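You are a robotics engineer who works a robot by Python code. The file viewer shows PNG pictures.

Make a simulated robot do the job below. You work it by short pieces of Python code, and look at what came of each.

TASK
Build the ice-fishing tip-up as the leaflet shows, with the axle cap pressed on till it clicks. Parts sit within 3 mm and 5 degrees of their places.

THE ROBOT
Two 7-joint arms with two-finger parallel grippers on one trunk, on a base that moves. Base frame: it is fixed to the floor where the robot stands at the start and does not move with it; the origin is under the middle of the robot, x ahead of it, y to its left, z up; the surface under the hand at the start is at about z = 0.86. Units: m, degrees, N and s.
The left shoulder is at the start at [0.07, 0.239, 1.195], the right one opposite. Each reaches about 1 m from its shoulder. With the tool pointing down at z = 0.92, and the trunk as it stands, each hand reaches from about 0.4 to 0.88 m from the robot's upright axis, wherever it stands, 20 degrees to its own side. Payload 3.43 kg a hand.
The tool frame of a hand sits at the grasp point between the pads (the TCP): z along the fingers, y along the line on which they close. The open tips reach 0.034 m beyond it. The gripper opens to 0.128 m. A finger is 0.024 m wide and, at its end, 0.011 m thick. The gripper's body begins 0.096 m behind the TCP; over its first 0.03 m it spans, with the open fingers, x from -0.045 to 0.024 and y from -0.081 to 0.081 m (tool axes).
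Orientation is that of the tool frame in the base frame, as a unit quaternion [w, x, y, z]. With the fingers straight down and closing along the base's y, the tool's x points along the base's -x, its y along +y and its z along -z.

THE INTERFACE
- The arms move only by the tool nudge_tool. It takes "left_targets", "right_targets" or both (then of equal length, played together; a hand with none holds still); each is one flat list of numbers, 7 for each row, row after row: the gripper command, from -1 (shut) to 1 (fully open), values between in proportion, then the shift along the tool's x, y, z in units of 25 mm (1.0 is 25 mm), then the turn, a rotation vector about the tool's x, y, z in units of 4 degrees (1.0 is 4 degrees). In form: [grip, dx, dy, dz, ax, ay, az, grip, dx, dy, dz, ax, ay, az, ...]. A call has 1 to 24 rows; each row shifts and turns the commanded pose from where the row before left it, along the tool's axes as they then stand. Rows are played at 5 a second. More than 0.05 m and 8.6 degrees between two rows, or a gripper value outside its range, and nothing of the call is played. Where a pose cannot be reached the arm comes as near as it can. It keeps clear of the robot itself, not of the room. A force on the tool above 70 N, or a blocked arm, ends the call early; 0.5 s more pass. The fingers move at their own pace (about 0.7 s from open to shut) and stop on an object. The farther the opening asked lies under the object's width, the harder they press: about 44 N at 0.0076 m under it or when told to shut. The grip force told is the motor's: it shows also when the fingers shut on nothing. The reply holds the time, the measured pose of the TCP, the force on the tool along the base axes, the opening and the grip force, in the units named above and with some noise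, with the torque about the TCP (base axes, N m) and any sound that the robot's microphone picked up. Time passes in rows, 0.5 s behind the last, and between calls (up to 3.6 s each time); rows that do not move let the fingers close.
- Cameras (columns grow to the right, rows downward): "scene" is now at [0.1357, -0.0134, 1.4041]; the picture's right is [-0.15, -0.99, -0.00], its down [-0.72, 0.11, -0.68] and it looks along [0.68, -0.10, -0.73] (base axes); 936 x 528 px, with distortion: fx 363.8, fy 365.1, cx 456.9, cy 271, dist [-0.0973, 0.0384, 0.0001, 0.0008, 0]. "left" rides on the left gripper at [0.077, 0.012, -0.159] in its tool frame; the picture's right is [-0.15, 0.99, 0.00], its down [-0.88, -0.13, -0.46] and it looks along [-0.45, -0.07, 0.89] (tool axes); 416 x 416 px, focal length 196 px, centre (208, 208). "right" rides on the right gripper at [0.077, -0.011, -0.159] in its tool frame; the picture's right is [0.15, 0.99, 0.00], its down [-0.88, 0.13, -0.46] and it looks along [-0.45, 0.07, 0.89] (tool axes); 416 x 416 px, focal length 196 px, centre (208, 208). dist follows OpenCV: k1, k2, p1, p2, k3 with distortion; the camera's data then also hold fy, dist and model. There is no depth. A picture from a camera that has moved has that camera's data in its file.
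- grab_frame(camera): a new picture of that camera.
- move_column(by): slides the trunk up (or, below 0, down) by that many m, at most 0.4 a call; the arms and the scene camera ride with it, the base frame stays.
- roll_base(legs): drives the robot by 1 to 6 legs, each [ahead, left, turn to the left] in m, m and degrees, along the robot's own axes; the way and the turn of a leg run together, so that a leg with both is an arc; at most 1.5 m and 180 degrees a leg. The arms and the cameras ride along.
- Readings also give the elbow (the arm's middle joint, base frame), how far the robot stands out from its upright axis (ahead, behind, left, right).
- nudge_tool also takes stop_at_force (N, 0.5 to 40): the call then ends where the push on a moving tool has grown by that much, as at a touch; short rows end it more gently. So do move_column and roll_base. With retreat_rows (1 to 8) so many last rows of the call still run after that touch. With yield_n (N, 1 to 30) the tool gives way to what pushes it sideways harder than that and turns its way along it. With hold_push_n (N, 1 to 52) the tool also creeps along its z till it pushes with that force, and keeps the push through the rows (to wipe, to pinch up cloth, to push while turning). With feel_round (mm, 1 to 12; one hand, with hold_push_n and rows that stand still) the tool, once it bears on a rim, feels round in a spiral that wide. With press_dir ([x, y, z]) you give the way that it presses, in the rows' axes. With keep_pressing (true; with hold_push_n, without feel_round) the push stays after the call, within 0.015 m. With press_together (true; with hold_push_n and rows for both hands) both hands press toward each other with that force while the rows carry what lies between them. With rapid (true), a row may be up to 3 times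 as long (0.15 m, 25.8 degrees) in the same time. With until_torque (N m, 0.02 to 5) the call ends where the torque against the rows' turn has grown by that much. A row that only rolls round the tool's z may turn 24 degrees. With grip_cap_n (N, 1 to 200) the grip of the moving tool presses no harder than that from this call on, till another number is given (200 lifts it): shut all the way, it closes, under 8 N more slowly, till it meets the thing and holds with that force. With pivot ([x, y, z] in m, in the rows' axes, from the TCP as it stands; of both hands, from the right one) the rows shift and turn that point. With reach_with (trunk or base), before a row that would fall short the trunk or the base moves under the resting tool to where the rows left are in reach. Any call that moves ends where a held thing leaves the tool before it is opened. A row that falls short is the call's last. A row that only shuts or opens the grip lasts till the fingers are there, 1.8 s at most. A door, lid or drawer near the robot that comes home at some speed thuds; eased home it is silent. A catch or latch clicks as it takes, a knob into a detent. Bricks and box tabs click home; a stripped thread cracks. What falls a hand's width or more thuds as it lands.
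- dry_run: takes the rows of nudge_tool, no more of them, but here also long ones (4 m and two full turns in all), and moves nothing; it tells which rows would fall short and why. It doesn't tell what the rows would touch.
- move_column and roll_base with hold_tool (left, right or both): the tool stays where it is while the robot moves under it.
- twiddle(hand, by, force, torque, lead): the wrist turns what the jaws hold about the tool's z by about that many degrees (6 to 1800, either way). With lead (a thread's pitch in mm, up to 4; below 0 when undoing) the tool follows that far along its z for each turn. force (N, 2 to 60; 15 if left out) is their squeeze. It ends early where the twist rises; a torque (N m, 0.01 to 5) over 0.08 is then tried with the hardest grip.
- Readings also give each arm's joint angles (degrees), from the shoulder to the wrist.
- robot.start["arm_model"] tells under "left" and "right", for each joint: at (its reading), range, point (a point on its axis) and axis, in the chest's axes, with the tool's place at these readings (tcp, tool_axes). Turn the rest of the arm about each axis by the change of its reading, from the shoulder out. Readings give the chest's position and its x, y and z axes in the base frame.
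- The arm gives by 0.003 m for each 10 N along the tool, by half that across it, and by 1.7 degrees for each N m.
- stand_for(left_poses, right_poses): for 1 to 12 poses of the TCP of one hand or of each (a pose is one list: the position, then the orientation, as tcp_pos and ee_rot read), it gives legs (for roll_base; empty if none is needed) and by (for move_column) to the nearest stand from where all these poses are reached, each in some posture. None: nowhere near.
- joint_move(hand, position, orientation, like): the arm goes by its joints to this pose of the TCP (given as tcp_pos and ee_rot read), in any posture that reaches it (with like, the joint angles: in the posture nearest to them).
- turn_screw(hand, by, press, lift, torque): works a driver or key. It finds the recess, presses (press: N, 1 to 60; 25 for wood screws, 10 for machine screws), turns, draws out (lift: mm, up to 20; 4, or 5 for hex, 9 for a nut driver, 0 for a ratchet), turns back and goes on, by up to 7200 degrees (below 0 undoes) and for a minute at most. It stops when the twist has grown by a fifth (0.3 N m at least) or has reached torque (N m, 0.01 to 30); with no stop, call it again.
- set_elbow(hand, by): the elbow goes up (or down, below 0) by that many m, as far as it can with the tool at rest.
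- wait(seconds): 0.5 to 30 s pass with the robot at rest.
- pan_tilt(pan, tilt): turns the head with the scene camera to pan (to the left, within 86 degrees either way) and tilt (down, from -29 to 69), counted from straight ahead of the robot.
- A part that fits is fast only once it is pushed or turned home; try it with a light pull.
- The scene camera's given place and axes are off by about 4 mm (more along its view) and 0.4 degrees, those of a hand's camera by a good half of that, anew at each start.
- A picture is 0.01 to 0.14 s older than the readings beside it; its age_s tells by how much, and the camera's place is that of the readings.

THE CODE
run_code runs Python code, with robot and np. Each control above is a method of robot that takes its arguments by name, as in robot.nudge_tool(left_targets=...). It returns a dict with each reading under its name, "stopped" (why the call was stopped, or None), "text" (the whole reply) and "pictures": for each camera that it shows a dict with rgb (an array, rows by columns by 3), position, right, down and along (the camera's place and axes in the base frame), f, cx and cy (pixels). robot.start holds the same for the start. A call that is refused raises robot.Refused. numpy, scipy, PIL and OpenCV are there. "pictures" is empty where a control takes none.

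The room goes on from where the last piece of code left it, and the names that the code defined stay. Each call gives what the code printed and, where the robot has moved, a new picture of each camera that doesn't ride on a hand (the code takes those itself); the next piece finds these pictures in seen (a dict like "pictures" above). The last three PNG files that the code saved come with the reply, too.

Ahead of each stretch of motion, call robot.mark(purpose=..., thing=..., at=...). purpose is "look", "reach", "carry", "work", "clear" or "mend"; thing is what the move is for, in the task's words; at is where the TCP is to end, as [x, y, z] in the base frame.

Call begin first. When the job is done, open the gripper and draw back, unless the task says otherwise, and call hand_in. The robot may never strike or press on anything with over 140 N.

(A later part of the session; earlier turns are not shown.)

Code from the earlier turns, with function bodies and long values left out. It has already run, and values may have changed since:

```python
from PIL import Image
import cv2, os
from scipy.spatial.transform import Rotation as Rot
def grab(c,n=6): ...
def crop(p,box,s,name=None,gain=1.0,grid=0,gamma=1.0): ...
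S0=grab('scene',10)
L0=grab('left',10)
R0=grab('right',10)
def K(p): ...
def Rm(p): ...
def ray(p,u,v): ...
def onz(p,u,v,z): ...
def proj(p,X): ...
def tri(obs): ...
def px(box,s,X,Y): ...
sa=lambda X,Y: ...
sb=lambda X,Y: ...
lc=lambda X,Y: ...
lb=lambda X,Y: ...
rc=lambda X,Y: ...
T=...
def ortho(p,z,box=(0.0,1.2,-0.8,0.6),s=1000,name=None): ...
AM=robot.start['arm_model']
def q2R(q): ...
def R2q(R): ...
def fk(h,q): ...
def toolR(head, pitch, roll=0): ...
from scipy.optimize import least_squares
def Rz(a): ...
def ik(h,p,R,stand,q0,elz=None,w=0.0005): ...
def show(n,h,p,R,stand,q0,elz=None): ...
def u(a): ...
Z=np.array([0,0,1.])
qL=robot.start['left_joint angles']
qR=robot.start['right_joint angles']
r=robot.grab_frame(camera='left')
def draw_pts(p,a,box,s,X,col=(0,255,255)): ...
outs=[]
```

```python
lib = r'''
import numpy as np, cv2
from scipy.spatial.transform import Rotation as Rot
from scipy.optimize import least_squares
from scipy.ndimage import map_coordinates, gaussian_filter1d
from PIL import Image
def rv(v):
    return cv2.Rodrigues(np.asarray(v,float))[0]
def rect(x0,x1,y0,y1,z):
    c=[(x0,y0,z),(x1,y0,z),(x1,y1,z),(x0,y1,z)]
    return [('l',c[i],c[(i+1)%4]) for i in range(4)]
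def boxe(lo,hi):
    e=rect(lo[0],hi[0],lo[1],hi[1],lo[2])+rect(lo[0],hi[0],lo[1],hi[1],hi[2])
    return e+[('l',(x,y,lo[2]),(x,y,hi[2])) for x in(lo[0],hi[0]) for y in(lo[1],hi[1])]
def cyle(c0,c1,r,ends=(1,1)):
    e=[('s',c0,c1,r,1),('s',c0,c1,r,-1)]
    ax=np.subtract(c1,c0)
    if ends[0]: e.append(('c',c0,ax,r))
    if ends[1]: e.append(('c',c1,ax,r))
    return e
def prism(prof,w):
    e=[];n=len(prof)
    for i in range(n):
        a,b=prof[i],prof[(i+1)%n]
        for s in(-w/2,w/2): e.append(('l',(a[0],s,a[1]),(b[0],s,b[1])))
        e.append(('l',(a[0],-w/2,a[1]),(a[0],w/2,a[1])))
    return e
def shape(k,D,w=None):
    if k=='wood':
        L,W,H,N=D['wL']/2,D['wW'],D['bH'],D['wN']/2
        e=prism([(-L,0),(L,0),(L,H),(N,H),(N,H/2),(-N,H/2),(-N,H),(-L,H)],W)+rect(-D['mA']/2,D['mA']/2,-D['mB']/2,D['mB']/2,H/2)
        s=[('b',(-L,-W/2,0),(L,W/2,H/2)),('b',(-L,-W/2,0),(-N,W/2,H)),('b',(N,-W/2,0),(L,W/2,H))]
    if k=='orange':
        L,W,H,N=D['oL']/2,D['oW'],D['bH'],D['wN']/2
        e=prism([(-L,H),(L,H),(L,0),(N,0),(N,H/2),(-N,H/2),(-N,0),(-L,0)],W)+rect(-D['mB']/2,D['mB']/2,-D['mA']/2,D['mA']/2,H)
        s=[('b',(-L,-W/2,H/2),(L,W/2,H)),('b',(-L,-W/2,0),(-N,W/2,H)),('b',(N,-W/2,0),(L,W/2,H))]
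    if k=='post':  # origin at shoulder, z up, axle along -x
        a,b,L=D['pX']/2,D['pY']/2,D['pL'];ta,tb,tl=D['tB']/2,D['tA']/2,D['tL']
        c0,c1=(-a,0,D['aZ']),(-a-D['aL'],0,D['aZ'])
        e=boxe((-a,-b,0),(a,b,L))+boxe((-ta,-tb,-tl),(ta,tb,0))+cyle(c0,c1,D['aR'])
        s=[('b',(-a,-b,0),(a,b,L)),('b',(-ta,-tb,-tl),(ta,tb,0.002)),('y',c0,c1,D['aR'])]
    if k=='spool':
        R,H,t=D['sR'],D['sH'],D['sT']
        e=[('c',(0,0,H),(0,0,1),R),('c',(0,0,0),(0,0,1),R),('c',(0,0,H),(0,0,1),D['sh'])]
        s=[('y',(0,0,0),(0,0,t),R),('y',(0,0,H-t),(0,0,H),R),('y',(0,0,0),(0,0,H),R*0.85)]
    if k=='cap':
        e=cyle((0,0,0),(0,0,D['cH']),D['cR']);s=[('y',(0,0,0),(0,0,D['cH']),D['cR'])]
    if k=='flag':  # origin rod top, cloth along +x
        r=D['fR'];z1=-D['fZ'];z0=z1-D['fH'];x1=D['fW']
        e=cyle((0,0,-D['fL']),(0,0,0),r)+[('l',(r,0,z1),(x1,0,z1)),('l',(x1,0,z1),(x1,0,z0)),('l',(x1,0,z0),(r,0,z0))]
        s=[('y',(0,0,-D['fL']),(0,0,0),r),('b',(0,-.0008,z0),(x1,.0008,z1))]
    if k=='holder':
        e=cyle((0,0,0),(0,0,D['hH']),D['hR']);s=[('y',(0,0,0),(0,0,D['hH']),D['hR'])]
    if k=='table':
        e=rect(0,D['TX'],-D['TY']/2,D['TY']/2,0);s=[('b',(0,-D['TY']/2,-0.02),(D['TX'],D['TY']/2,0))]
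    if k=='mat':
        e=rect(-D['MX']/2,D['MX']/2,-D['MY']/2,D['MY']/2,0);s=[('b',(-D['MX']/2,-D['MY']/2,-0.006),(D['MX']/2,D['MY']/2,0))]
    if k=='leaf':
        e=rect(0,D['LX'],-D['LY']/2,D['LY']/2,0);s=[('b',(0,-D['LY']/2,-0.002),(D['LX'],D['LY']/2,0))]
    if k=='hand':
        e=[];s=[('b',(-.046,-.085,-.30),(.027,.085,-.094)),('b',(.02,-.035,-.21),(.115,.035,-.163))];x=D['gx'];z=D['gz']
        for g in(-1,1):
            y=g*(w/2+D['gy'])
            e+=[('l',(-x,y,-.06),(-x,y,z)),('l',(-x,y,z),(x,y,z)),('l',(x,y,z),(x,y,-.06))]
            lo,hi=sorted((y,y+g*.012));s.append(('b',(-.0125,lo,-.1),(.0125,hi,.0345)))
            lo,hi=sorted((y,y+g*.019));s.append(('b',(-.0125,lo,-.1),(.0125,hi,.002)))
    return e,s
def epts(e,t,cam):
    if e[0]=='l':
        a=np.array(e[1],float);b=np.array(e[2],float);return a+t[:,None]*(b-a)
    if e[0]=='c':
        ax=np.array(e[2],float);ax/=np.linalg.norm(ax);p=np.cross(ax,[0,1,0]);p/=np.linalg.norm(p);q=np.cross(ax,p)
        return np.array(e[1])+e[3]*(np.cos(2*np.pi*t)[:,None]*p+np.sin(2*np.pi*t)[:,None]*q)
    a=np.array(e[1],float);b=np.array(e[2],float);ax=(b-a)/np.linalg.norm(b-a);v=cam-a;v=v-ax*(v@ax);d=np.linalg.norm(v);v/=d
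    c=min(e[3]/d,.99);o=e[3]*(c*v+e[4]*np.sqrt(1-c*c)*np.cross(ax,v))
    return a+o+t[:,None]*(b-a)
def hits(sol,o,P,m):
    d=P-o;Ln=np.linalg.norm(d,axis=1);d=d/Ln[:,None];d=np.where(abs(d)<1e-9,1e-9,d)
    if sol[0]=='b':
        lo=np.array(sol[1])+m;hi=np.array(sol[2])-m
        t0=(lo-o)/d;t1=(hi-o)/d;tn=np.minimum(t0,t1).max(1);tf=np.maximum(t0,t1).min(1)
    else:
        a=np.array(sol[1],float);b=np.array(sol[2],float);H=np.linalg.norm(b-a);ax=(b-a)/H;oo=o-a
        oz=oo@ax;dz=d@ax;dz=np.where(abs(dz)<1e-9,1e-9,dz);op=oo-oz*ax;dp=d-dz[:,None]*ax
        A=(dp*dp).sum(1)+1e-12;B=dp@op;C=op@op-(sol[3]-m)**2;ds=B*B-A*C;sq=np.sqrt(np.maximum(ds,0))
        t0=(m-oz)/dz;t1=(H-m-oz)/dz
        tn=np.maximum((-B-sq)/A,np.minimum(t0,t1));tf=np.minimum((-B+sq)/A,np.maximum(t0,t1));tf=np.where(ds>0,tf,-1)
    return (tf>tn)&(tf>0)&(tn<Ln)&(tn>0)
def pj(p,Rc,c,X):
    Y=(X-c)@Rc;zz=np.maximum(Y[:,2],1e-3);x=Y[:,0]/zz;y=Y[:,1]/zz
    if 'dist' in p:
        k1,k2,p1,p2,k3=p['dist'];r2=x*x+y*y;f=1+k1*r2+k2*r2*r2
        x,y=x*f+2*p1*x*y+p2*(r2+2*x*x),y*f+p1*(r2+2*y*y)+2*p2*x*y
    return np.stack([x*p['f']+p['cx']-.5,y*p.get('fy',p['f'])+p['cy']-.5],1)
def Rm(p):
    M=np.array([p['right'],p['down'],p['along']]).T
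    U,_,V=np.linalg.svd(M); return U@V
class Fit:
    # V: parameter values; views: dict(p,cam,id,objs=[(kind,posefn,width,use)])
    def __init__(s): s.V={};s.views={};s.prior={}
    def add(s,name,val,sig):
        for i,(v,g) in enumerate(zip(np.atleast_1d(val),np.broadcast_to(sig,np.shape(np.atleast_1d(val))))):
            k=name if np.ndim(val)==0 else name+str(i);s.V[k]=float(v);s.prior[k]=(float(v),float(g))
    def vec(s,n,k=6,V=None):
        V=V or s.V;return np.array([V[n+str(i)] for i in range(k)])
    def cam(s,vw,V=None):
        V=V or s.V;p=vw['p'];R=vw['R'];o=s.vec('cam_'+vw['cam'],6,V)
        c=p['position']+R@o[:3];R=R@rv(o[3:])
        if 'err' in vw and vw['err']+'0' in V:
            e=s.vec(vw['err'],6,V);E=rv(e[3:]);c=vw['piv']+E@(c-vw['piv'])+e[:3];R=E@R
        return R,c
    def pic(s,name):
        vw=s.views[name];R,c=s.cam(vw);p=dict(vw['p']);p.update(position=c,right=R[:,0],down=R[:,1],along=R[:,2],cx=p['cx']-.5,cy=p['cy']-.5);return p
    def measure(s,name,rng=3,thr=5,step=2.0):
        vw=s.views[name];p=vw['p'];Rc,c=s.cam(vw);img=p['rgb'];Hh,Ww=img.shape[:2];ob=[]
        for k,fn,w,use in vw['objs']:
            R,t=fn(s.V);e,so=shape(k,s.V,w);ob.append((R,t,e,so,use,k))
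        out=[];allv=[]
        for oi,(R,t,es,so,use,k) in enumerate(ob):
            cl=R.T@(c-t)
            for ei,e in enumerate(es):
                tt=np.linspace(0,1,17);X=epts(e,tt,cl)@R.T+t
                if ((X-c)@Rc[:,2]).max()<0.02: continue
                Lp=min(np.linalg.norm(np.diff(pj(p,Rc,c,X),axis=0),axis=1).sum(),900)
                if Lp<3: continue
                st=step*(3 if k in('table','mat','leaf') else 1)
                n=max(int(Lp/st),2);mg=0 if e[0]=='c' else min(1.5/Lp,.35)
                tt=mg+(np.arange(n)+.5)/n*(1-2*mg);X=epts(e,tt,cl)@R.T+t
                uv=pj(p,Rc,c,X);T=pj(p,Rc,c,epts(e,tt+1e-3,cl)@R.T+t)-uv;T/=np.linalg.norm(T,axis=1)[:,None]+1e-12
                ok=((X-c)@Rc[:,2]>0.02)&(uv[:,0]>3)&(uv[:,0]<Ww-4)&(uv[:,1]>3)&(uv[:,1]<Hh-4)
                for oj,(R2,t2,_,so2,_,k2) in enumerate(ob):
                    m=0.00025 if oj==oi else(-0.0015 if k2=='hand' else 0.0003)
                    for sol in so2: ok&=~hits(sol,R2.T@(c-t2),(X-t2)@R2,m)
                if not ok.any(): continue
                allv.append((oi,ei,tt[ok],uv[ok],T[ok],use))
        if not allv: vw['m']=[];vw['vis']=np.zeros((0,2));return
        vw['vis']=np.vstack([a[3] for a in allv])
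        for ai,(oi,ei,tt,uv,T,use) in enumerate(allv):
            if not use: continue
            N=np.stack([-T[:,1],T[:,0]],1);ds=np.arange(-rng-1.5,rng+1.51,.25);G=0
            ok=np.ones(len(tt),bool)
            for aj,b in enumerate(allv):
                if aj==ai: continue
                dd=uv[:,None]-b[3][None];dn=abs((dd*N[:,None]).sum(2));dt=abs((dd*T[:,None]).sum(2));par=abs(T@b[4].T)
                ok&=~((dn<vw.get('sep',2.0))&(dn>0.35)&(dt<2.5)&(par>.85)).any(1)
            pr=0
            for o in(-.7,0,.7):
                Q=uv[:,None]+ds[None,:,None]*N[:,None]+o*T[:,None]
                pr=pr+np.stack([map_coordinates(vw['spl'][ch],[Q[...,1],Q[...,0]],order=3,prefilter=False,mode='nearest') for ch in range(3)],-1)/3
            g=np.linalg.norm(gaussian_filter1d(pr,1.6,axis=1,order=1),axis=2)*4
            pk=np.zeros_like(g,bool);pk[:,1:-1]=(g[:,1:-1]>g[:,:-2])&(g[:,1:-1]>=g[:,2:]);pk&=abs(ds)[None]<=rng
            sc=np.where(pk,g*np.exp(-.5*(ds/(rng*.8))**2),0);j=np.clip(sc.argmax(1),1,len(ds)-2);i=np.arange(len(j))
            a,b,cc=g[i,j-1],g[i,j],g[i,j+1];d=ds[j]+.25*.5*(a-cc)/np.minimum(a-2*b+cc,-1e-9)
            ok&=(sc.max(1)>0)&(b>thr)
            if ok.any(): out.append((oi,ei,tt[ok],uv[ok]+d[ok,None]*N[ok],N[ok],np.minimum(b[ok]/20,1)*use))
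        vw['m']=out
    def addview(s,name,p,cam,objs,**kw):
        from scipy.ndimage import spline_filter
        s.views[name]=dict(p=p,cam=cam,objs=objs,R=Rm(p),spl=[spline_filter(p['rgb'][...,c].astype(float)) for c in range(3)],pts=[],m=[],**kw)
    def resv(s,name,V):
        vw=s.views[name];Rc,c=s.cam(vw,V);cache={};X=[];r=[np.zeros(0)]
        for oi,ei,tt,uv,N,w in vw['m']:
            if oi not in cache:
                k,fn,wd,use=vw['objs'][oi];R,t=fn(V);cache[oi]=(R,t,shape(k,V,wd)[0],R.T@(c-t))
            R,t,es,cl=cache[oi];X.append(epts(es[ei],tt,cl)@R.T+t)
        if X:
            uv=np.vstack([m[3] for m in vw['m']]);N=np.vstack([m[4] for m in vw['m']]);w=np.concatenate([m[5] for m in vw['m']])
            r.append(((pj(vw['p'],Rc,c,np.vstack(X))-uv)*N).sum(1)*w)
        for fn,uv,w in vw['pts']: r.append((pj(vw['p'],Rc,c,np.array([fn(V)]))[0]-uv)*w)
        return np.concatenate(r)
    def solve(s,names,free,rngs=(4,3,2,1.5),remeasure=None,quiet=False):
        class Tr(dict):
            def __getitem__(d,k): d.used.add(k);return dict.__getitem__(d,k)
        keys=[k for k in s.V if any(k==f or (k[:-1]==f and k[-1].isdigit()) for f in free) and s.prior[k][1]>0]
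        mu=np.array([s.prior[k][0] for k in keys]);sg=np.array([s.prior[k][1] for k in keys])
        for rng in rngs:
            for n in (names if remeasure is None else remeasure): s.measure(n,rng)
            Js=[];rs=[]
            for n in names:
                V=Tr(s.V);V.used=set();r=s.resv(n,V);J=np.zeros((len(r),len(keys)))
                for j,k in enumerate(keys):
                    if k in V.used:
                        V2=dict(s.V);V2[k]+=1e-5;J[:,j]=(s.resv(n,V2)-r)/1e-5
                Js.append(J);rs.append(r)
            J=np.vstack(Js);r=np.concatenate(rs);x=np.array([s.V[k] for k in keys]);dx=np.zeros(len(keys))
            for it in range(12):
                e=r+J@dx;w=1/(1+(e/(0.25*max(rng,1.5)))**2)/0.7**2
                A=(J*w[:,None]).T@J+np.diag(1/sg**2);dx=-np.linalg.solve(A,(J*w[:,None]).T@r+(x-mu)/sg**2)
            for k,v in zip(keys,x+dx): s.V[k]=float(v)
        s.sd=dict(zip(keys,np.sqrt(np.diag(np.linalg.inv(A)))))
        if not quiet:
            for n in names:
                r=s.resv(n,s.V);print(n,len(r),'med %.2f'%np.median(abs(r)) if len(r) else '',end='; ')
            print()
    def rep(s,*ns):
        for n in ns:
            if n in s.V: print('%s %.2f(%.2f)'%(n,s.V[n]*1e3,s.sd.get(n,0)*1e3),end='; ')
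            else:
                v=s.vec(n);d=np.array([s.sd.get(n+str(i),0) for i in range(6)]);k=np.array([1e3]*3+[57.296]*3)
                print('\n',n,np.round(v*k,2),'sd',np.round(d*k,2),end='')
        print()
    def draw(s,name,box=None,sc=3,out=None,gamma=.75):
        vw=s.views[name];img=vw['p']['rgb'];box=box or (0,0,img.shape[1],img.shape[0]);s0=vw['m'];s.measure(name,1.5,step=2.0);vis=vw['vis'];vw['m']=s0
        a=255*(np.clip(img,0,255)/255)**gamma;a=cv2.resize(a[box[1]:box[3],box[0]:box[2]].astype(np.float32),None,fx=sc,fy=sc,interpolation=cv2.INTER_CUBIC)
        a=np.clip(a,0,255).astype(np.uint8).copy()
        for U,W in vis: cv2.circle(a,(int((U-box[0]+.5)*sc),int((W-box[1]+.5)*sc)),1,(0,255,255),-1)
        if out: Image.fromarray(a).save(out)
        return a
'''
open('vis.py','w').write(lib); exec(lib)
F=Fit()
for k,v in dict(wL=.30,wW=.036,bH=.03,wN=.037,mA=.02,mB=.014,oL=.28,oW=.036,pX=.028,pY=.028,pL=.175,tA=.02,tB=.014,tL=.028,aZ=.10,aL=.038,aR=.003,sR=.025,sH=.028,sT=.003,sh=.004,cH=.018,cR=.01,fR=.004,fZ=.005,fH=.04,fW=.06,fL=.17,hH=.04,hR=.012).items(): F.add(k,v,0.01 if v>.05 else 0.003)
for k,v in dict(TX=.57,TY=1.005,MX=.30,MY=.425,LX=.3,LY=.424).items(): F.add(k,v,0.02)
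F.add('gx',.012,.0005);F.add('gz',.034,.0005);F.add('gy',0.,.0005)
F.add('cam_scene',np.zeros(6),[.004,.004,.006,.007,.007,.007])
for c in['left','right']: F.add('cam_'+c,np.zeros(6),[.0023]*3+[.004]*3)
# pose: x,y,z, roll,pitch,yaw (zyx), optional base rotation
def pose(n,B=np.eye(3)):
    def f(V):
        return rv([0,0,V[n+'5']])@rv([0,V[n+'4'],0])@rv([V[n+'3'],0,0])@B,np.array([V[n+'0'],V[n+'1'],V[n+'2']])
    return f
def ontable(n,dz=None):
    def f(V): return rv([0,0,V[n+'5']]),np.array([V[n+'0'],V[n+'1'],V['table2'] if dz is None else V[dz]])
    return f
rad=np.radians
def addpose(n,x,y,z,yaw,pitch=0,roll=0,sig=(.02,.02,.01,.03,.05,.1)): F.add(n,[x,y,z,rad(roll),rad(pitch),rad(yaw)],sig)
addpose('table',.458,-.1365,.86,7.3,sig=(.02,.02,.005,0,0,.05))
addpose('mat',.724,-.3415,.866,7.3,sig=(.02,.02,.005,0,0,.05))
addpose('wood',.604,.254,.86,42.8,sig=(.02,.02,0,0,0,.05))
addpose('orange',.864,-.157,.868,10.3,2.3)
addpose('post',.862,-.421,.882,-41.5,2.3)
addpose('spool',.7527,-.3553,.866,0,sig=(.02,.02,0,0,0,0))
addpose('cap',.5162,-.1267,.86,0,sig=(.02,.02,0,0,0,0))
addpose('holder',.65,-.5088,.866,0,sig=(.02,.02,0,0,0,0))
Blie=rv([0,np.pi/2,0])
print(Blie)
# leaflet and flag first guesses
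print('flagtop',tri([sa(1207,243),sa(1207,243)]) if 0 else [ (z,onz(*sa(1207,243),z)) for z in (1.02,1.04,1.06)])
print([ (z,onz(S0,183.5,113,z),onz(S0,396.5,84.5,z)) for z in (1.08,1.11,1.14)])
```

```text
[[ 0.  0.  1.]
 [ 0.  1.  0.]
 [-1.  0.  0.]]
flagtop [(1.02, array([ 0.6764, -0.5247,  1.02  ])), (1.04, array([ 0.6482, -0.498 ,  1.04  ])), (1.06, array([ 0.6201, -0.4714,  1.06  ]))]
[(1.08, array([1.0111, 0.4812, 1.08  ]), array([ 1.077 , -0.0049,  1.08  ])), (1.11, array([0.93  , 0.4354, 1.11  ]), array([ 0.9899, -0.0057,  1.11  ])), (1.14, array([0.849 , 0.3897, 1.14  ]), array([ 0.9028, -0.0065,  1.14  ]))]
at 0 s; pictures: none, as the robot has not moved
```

```python
addpose('flag',.652,-.507,1.035,100,sig=(.02,.02,.02,.02,.02,.3))
addpose('leaf',.768,.185,.86,7.3,-60,sig=(.02,.02,.01,0,.1,.1))
def hand(r,h):
    R=q2R(r[h+'_ee_rot']);t=np.array(r[h+'_tcp_pos']);return R,t
MOUNT={'left':(np.array([.077,.012,-.159]),),'right':(np.array([.077,-.011,-.159]),)}
def handfn(R,t,err):
    def f(V):
        e=np.array([V[err+str(i)] for i in range(6)]);return rv(e[3:])@R,t+e[:3]
    return f
static=[('table',pose('table'),None,.6),('mat',pose('mat'),None,.3),('leaf',pose('leaf'),None,.6)]
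init={'wood':('wood',ontable('wood'),None,1),'orange':('orange',pose('orange'),None,1),'post':('post',pose('post',Blie),None,1),'spool':('spool',ontable('spool','mat2'),None,1),'cap':('cap',ontable('cap'),None,1),'flag':('flag',pose('flag'),None,1),'holder':('holder',ontable('holder','mat2'),None,.5)}
def addstop(tag,r,pics,objs,usefing=(1,1)):
    hs=[]
    for h,uf in zip(['left','right'],usefing):
        R,t=hand(r,h);F.add('e%s%s_'%(tag,h[0]),np.zeros(6),[.001]*3+[.002]*3)
        hs.append(('hand',handfn(R,t,'e%s%s_'%(tag,h[0])),r[h+'_width'],uf))
    F.add('e%ss_'%tag,np.zeros(6),[.0005]*3+[.001]*3)
    for c,p in pics.items():
        F.addview(tag+c[0],p,c,objs+hs,err='e%s%s_'%(tag,c[0]),piv=p['position'] if c=='scene' else hand(r,c)[1])
    return [tag+c[0] for c in pics],['e%s%s_'%(tag,c) for c in 'lrs']
v0,e0=addstop('0',robot.start,dict(scene=S0,left=L0,right=R0),static+list(init.values()))
# seed with hand-picked finger tip corners
def tip(vn,hi,sx,sy,uv):
    k,fn,w,_=F.views[vn]['objs'][hi]
    def f(V):
        R,t=fn(V);return R@np.array([sx*V['gx'],sy*(w/2+V['gy']),V['gz']])+t
    F.views[vn]['pts'].append((f,np.array(uv),1))
tip('0l',-2,1,-1,px((90,150),5,263,178));tip('0l',-2,-1,-1,px((90,150),5,293,276));tip('0l',-2,1,1,px((90,150),5,895,85));tip('0l',-2,-1,1,px((90,150),5,888,195))
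tip('0r',-1,1,-1,px((90,150),5,277,105));tip('0r',-1,-1,-1,px((90,150),5,278,212));tip('0r',-1,1,1,px((90,150),5,907,197));tip('0r',-1,-1,1,px((90,150),5,875,297))
tip('0s',-2,1,1,px((140,0),5,408,690));tip('0s',-2,-1,1,px((140,0),5,433,655));tip('0s',-1,1,-1,px((610,70),5,603,662));tip('0s',-1,-1,-1,px((610,70),5,551,612))
def corner(vn,o,loc,uv):
    def f(V):
        R,t=o[1](V);return R@np.array(loc(V))+t
    F.views[vn]['pts'].append((f,np.array(uv),1))
for k,(a,b) in {'w near-left top':(-1,1),'w near-right top':(-1,-1),'w far-left top':(1,1),'w far-right top':(1,-1)}.items():
    for vn,o in zip(['0s','0l'],T[k]): corner(vn,init['wood'],lambda V,a=a,b=b:(a*V['wL']/2,b*V['wW']/2,V['bH']),o[1:])
for vn,o in zip(v0,T['spool top']): corner(vn,init['spool'],lambda V:(0,0,V['sH']),o[1:])
for vn,o in zip(v0,T['cap top']): corner(vn,init['cap'],lambda V:(0,0,V['cH']),o[1:])
for vn,o in zip(v0,T['or near left top']): corner(vn,init['orange'],lambda V:(-V['oL']/2,V['oW']/2,V['bH']),o[1:])
corner('0s',init['orange'],lambda V:(V['oL']/2,V['oW']/2,V['bH']),sa(84,167)[1:]);corner('0s',init['orange'],lambda V:(0,0,V['bH']),sa(207,298)[1:])
for vn,o in zip(v0,T['axle tip']): corner(vn,init['post'],lambda V:(-V['pX']/2-V['aL'],0,V['aZ']),o[1:])
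for vn,o in zip(v0,T['axle base']): corner(vn,init['post'],lambda V:(-V['pX']/2,0,V['aZ']),o[1:])
corner('0s',init['post'],lambda V:(-V['pX']/2,-V['pY']/2,V['pL']),sa(844,111)[1:]);corner('0s',init['post'],lambda V:(-V['pX']/2,V['pY']/2,0),sa(697,259)[1:]);corner('0s',init['post'],lambda V:(-V['pX']/2,-V['pY']/2,0),sa(750,264)[1:])
corner('0l',init['post'],lambda V:(-V['pX']/2,-V['pY']/2,0),lc(103,730)[1:]);corner('0l',init['post'],lambda V:(-V['pX']/2,V['pY']/2,0),lc(190,750)[1:])
corner('0s',init['flag'],lambda V:(0,0,0),sa(1207,245)[1:]);corner('0r',init['flag'],lambda V:(V['fW'],0,-V['fZ']-V['fH']),rc(326,450)[1:])
for vn,o in zip(['0s','0r'],T['flag rod at holder']): corner(vn,init['holder'],lambda V:(0,0,V['hH']),o[1:]);corner(vn,init['flag'],lambda V:(0,0,-.128),o[1:])
corner('0s',static[2],lambda V:(V['LX'],V['LY']/2,0),(183.5,113));corner('0s',static[2],lambda V:(V['LX'],-V['LY']/2,0),(396.5,84.5));corner('0s',static[2],lambda V:(0,-V['LY']/2,0),(419.5,225.5));corner('0s',static[2],lambda V:(0,V['LY']/2,0),(230,261.5))
corner('0s',static[0],lambda V:(0,V['TY']/2,0),(192.5,417.5));corner('0s',static[0],lambda V:(0,-V['TY']/2,0),(726,283));corner('0s',static[0],lambda V:(V['TX'],-V['TY']/2,0),(587,148.5))
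for (a,b),xy in {(-1,1):(330,853),(-1,-1):(1249,636),(1,-1):(877,257),(1,1):(122,386)}.items(): corner('0s',static[1],lambda V,a=a,b=b:(a*V['MX']/2,b*V['MY']/2,0),sa(*xy)[1:])
DIM='wL wW bH wN mA mB oL oW pX pY pL tA tB tL aZ aL aR sR sH sh cH cR fR fZ fH fW hH hR TX TY MX MY LX LY gx gz gy'.split()
CAM=['cam_scene','cam_left','cam_right']
OBJ0=['table','mat','leaf']+list(init)
F.solve(v0,DIM+CAM+OBJ0+e0,rngs=(20,10,5),remeasure=[])
for v in v0: F.views[v]['pts0']=F.views[v]['pts']
F.solve(v0,DIM+CAM+OBJ0+e0,rngs=(3,2))
for v in v0: F.views[v]['pts']=[]
F.solve(v0,DIM+CAM+OBJ0+e0,rngs=(2,1.5,1.5))
F.rep(*DIM);F.rep(*CAM,*OBJ0,*e0)
F.draw('0s',(430,130,700,340),5,'a.png');F.draw('0l',(0,0,416,300),3,'b.png');F.draw('0r',(80,130,416,300),4,'c.png');
```

```text
0s 64 med 0.13; 0l 30 med 0.22; 0r 20 med 0.18; 
0s 1223 med 0.09; 0l 579 med 0.14; 0r 340 med 0.12; 
0s 1158 med 0.08; 0l 561 med 0.12; 0r 307 med 0.09; 
wL 300.34(1.04); wW 36.20(0.24); bH 30.69(0.49); wN 37.37(0.72); mA 20.68(1.09); mB 13.61(0.86); oL 291.93(5.64); oW 35.52(0.40); pX 27.44(1.48); pY 27.06(0.75); pL 186.39(6.16); tA 21.20(1.13); tB 13.83(1.09); tL 27.11(1.32); aZ 101.72(8.94); aL 38.00(3.00); aR 3.94(1.73); sR 28.85(0.32); sH 26.00(0.73); sh 3.32(1.15); cH 16.95(0.68); cR 12.06(0.21); fR 3.73(0.19); fZ 3.91(1.84); fH 40.00(3.00); fW 60.00(10.00); hH 39.31(1.93); hR 11.86(0.66); TX 569.89(2.39); TY 1001.18(2.79); MX 299.91(2.13); MY 418.93(2.73); LX 303.32(1.39); LY 422.07(1.78); gx 11.62(0.07); gz 33.91(0.47); gy 0.83(0.19); 

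 cam_scene [ 3.95 -1.02  8.18  0.12 -0.24  0.25] sd [1.55 1.28 1.41 0.12 0.12 0.1 ]
 cam_left [ 2.6   1.43  0.69  0.12 -0.03  0.03] sd [0.39 0.45 0.78 0.12 0.1  0.11]
 cam_right [ 0.95 -1.99  0.91  0.23 -0.12 -0.02] sd [0.4  0.46 0.79 0.11 0.11 0.11]
 table [ 461.14 -135.23  858.36    0.      0.      7.08] sd [0.99 1.24 1.37 0.   0.   0.11]
 mat [ 721.07 -339.21  868.5     0.      0.      6.85] sd [1.66 1.74 1.61 0.   0.   0.35]
 leaf [768.46 180.7  861.16   0.   -60.22   6.96] sd [1.65 1.33 1.87 0.   0.72 0.25]
 wood [606.79 253.52 860.     0.     0.    42.8 ] sd [1.22 1.2  0.   0.   0.   0.12]
 orange [ 860.88 -159.53  869.1    -1.37    2.53    8.97] sd [2.95 1.14 2.24 0.75 0.68 0.38]
 post [ 861.4  -420.98  884.98   -2.41    1.3   -38.93] sd [1.83 1.8  1.78 1.22 0.94 0.47]
 spool [ 754.49 -355.31  866.      0.      0.      0.  ] sd [1.44 1.31 0.   0.   0.   0.  ]
 cap [ 516.96 -126.41  860.      0.      0.      0.  ] sd [0.98 0.86 0.   0.   0.   0.  ]
 flag [ 654.41 -503.98 1030.76    1.48    1.5    97.75] sd [2.21 2.08 2.06 0.76 0.85 5.57]
 holder [ 652.73 -508.66  866.      0.      0.      0.  ] sd [2.09 2.05 0.   0.   0.   0.  ]
 e0l_ [-0.14  0.1   0.09 -0.01  0.03  0.  ] sd [0.89 0.92 0.8  0.09 0.1  0.1 ]
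 e0r_ [-0.04  0.18 -0.04 -0.02  0.02 -0.03] sd [0.89 0.92 0.8  0.09 0.1  0.1 ]
 e0s_ [ 0.04 -0.07 -0.03  0.01 -0.   -0.  ] sd [0.5  0.5  0.5  0.06 0.06 0.06]
at 0 s; pictures: a.png, b.png, c.png
```

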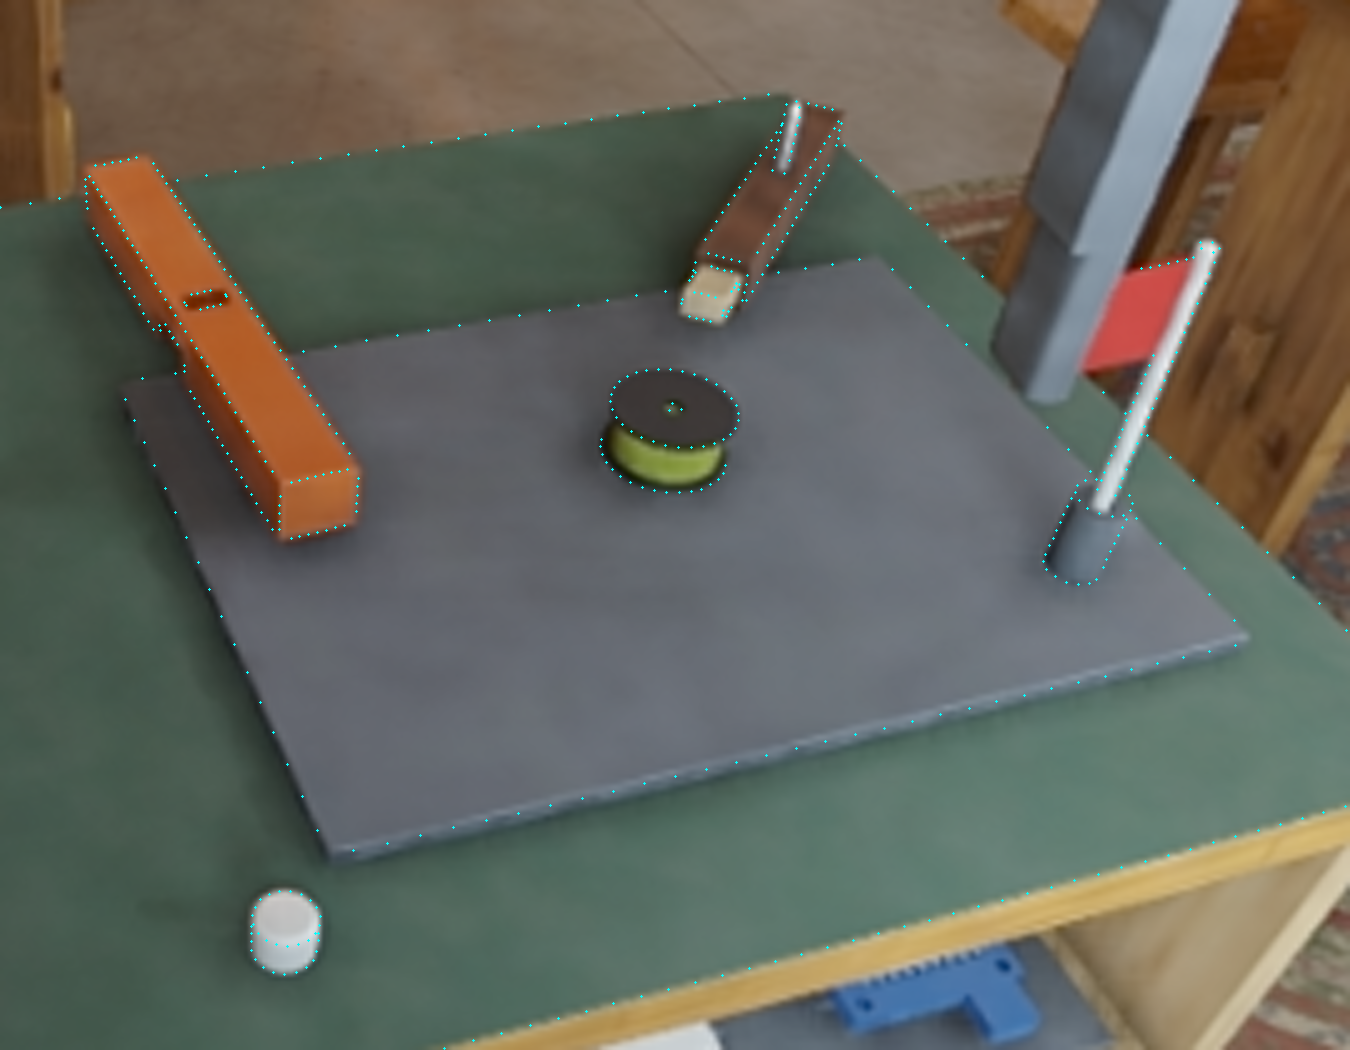

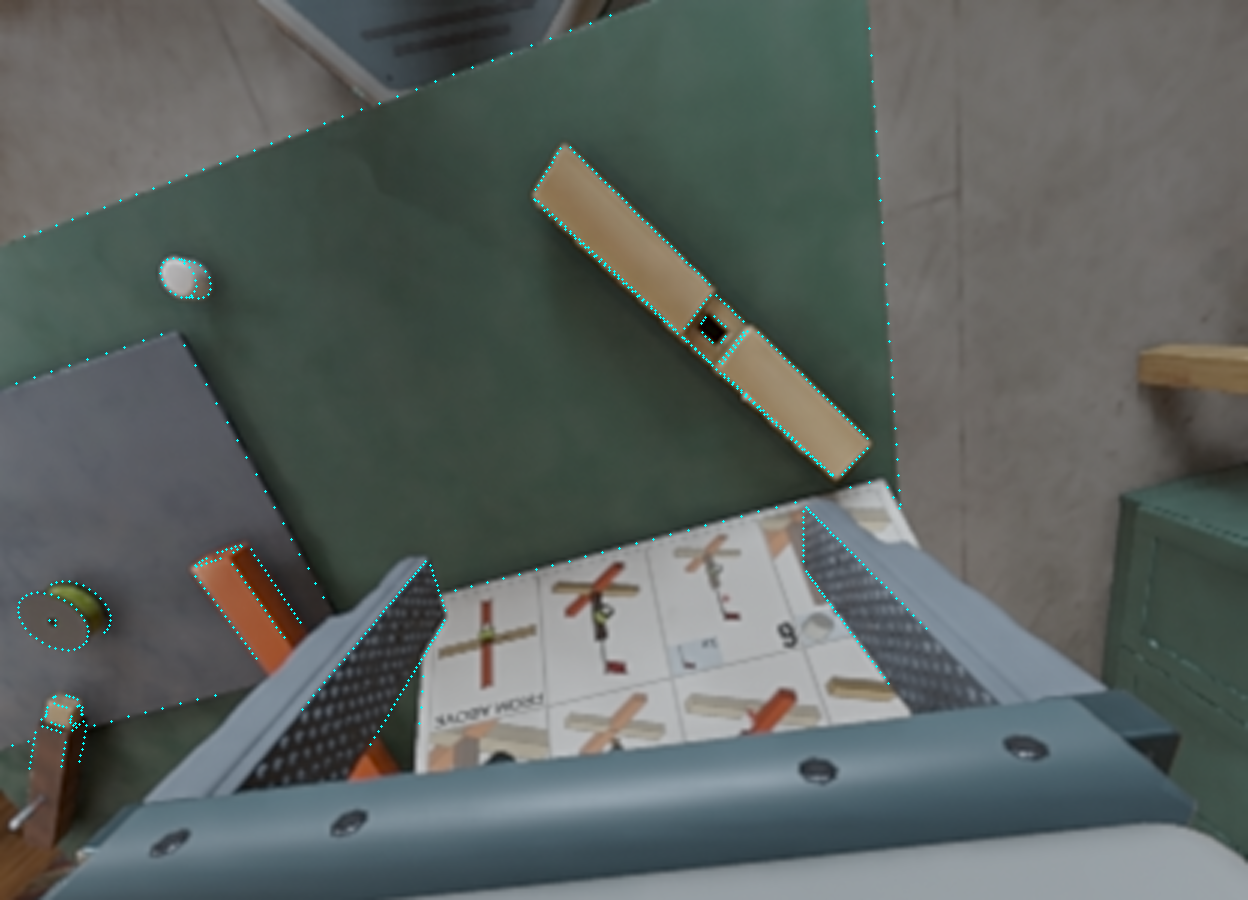

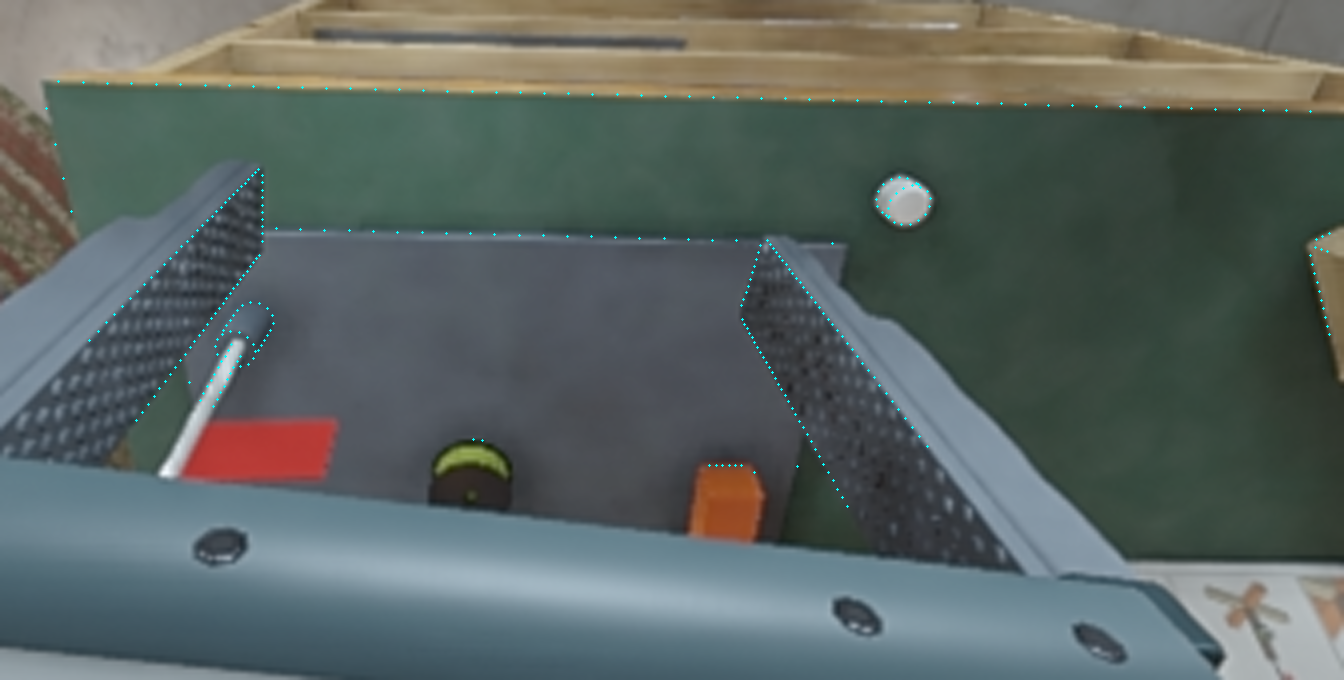

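```python
lib=lib.replace("s=[('b',(-.046,-.085,-.30),(.027,.085,-.094)),","s=[('b',(-.046,-.085,-.30),(.018,.085,-.096)),('b',(-.046,-.085,-.30),(.027,.085,-.122)),")
_F=F;exec(lib);F.__class__=Fit
last=robot.start
def cur(h): return np.array(last[h+'_tcp_pos']),q2R(last[h+'_ee_rot'])
def G(w): return float(np.clip(w/0.064-1,-1,1))
def lerp(a,b,t):
    d=Rot.from_matrix(a[1].T@b[1]).as_rotvec();return a[0]+(b[0]-a[0])*t,a[1]@rv(d*t)
def dist(a,b,v,w): return max(np.linalg.norm(a[0]-b[0])/v,np.degrees(np.linalg.norm(Rot.from_matrix(a[1].T@b[1]).as_rotvec()))/w)
def path(wps,v=.044,w=7.8,n=None,blend=.04,ease=(1.5,2.5)):
    wps=[(np.array(p,float),R) for p,R in wps];D=[wps[0]];prev=wps[0]
    for i in range(1,len(wps)):
        b=wps[i]
        if i<len(wps)-1:
            a,c=wps[i-1],wps[i+1];bl=blend[i-1] if np.ndim(blend) else blend
            pa=lerp(b,a,min(.5,bl/(np.linalg.norm(a[0]-b[0])+1e-6)));pc=lerp(b,c,min(.5,bl/(np.linalg.norm(c[0]-b[0])+1e-6)))
            D+=[lerp(prev,pa,t) for t in np.linspace(0,1,40)[1:]]
            D+=[lerp(lerp(pa,b,t),lerp(b,pc,t),t) for t in np.linspace(0,1,30)[1:]];prev=pc
        else: D+=[lerp(prev,b,t) for t in np.linspace(0,1,40)[1:]]
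    s=np.r_[0,np.cumsum([dist(D[i],D[i+1],v,w)+1e-9 for i in range(len(D)-1)])]
    def prof(n):
        k=np.arange(n)+.5;return np.minimum(1,np.minimum(k/ease[0],(n-k)/ease[1]))
    if n is None:
        n=1
        while prof(n).sum()<s[-1]: n+=1
    c=np.cumsum(prof(n));c=c/c[-1]*s[-1];out=[]
    for x in c:
        i=min(np.searchsorted(s,x),len(s)-1);i=max(i,1);out.append(lerp(D[i-1],D[i],min(1,(x-s[i-1])/(s[i]-s[i-1]))))
    return out
def rows(start,poses,g):
    g=np.broadcast_to(g,len(poses));o=[];p,R=start
    for (p2,R2),gg in zip(poses,g):
        o+=[float(gg),*map(float,R.T@(p2-p)/.025),*map(float,np.degrees(Rot.from_matrix(R.T@R2).as_rotvec())/4)];p,R=p2,R2
    return o
def brief(r,hs=('left','right')):
    print('t',r.get('t'),'stopped:',r['stopped'])
    for h in hs:
        print(h,r[h+'_tcp_pos'],'F',r[h+'_ft_force'],'T',r[h+'_torque'],'w',r[h+'_width'],r[h+'_grip_force'],'q',r[h+'_joint angles'],'elb',r[h+'_elbow'])
    known=set(robot.start)
    for k in r:
        if k not in known: print('  ',k,':',r[k])
def go(**kw):
    global last
    r=robot.nudge_tool(**kw);last=r;brief(r,[h for h in('left','right') if h+'_targets' in kw]);return r
def off(h,p,R):
    P,Q=cur(h);print(h,'off mm',np.round((P-p)*1e3,1),'deg',np.round(np.degrees(Rot.from_matrix(Q@R.T).as_rotvec()),2))
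wy=np.degrees(F.V['wood5']);wc=np.array([F.V['wood0'],F.V['wood1'],0])
pW=wc+.035*u(wy)+.898*Z;RW=toolR(wy,0)
ps=path([cur('left'),(pW+.09*Z,RW),(pW,RW)]);print(len(ps))
gl=np.interp(np.arange(len(ps)),[0,5],[.8,G(.07)])
print(robot.dry_run(left_targets=rows(cur('left'),ps,gl))['text'])
```

```text
10
every row is in reach
at 0 s; pictures: scene
```

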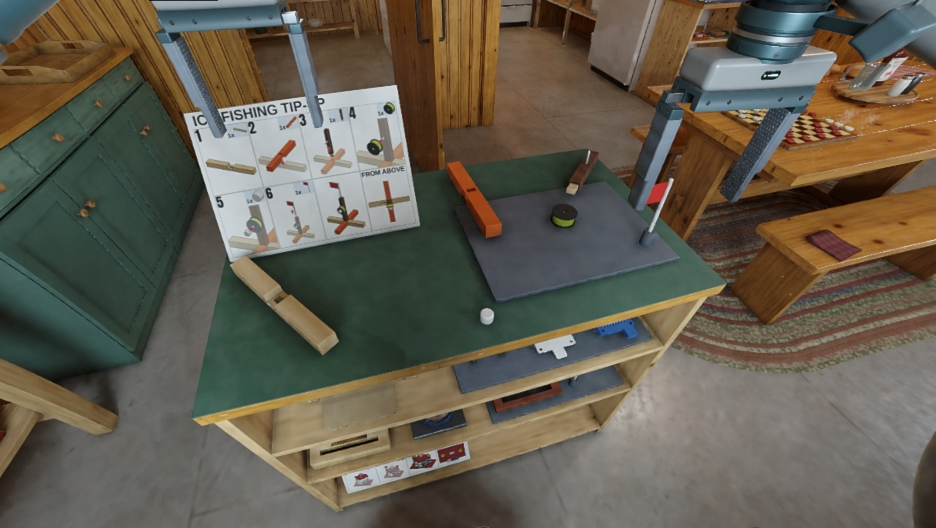

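```python
robot.mark(purpose='reach',thing='wooden bar',at=list(pW))
ps=path([cur('left'),(pW+.10*Z,RW),(pW+.03*Z,RW)])
gl=np.interp(np.arange(len(ps)),[0,5],[.8,G(.07)])
r=go(left_targets=rows(cur('left'),ps,gl));off('left',pW+.03*Z,RW)
print(r['text']);print(list(r['pictures']))
def snap(cs=('scene','left','right'),n=5): return {c:grab(c,n) for c in cs}
pics=snap()
for h in['left','right']:
    t,R=cur(h);p=pics[h];print(h,R.T@(p['position']-t))
v1,e1=addstop('1',last,pics,static+list(init.values()))
allv=v0+v1;alle=e0+e1
F.solve(allv,DIM+CAM+OBJ0+alle,rngs=(4,3,2,1.5,1.5))
F.rep(*DIM);F.rep(*CAM,*OBJ0,*alle)
F.draw('1l',(0,0,416,300),3,'a.png');
```

```text
t 3.0 stopped: None
left [0.6323, 0.2769, 0.9287] F [0.2, -0.5, -0.2] T [-0.01, 0.0, 0.03] w 0.0698 0.1 q [89.5, 45.4, -93.7, 97.5, 88.7, -85.8, 95.0] elb [0.3932, 0.5228, 1.1897]
   left joints allow a turn about the tool's z of : [260.0, -70.0]
left off mm [-0.2 -0.4  0.7] deg [ 0.23 -0.28  0.02]
t: 3.0
left_tcp_pos: [0.6323, 0.2769, 0.9287]
left_ee_rot: [0.003, -0.365, 0.931, 0.001]
left_ft_force: [0.2, -0.5, -0.2]
left_torque: [-0.01, 0.0, 0.03]
left_width: 0.0698
left_grip_force: 0.1
left_joint angles: [89.5, 45.4, -93.7, 97.5, 88.7, -85.8, 95.0]
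left_elbow: [0.3932, 0.5228, 1.1897]
right_tcp_pos: [0.4765, -0.3676, 1.1568]
right_ee_rot: [-0.001, 0.0, 1.0, 0.001]
right_ft_force: [0.7, 0.6, 0.2]
right_torque: [0.02, -0.01, 0.01]
right_width: 0.1278
right_grip_force: 0.1
right_joint angles: [98.8, 62.8, -67.3, 116.1, 108.3, -115.0, 58.2]
right_elbow: [0.2888, -0.6068, 1.2409]
left joints allow a turn about the tool's z of: [260.0, -70.0]
trunk travel left (down, up): [-0.675, 0.265]
robot x, y, heading: [0.0013, 0.0007, 0.1]
stands out: [0.693, 0.299, 0.597, 0.688]
chest position: [0.0044, -0.001, 1.1957]
chest axes: [[1.0, 0.0, -0.0039], [0.0, 1.0, 0.0004], [0.0039, -0.0004, 1.0]]
head pan, tilt: [-8.6, 46.7]
[]
left [ 0.0776  0.0121 -0.16  ]
right [ 0.0748 -0.0117 -0.1595]
0s 1152 med 0.08; 0l 590 med 0.15; 0r 405 med 0.11; 1s 1038 med 0.09; 1l 515 med 0.11; 1r 404 med 0.11; 
wL 299.38(0.72); wW 36.22(0.13); bH 30.48(0.35); wN 36.18(0.24); mA 21.69(0.43); mB 14.09(0.37); oL 297.02(4.02); oW 35.75(0.28); pX 27.11(1.25); pY 27.12(0.47); pL 195.25(3.80); tA 21.25(1.04); tB 14.61(0.92); tL 25.63(1.34); aZ 99.93(10.00); aL 36.73(2.04); aR 2.66(1.34); sR 29.49(0.25); sH 18.80(0.57); sh 2.43(0.82); cH 16.77(0.54); cR 11.99(0.17); fR 3.82(0.14); fZ 3.20(0.92); fH 40.00(3.00); fW 60.00(10.00); hH 38.27(1.53); hR 11.78(0.49); TX 569.25(1.68); TY 999.20(1.85); MX 298.30(1.72); MY 415.73(2.00); LX 302.59(0.98); LY 421.14(1.31); gx 11.66(0.05); gz 33.97(0.47); gy 0.92(0.12); 

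 cam_scene [ 5.25 -0.62  8.3   0.15 -0.3   0.23] sd [1.18 0.98 1.01 0.09 0.09 0.07]
 cam_left [ 2.73  1.72  0.54  0.2  -0.07 -0.06] sd [0.3  0.4  0.65 0.1  0.09 0.08]
 cam_right [ 0.83 -1.95  0.71  0.26 -0.08 -0.02] sd [0.3  0.37 0.62 0.08 0.08 0.08]
 table [ 460.39 -135.66  859.43    0.      0.      7.13] sd [0.65 0.85 0.96 0.   0.   0.08]
 mat [ 717.31 -337.27  872.37    0.      0.      7.01] sd [1.29 1.24 1.18 0.   0.   0.27]
 leaf [767.03 179.93 862.33   0.   -60.32   7.04] sd [1.21 0.9  1.39 0.   0.59 0.18]
 wood [605.49 252.43 860.     0.     0.    42.85] sd [0.74 0.74 0.   0.   0.   0.08]
 orange [ 863.16 -160.15  867.87   -1.11    3.09    8.75] sd [1.93 0.77 1.49 0.59 0.46 0.27]
 post [ 859.96 -420.31  885.46   -3.81    2.34  -38.52] sd [1.58 1.41 1.38 0.97 0.47 0.25]
 spool [ 757.68 -356.69  866.      0.      0.      0.  ] sd [1.07 0.85 0.   0.   0.   0.  ]
 cap [ 516.26 -126.92  860.      0.      0.      0.  ] sd [0.67 0.6  0.   0.   0.   0.  ]
 flag [ 653.53 -503.28 1030.33    1.14    2.02   96.66] sd [1.36 1.2  1.31 0.66 0.63 1.25]
 holder [ 650.59 -506.83  866.      0.      0.      0.  ] sd [1.54 1.46 0.   0.   0.   0.  ]
 e0l_ [-0.31 -0.3  -0.06  0.01  0.07 -0.  ] sd [0.7  0.66 0.64 0.08 0.09 0.08]
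 e0r_ [-0.25 -0.1   0.04 -0.02  0.01 -0.02] sd [0.69 0.73 0.64 0.08 0.08 0.08]
 e0s_ [-0.03  0.04  0.   -0.   -0.    0.  ] sd [0.39 0.43 0.42 0.04 0.04 0.04]
 e1l_ [ 0.62  0.88 -0.15 -0.02  0.    0.05] sd [0.72 0.73 0.71 0.1  0.1  0.08]
 e1r_ [-0.2  -0.12  0.04 -0.03  0.02 -0.01] sd [0.69 0.73 0.64 0.08 0.08 0.08]
 e1s_ [ 0.06 -0.13 -0.04  0.01 -0.   -0.  ] sd [0.39 0.43 0.42 0.04 0.04 0.04]
at 3 s; pictures: scene, a.png
```

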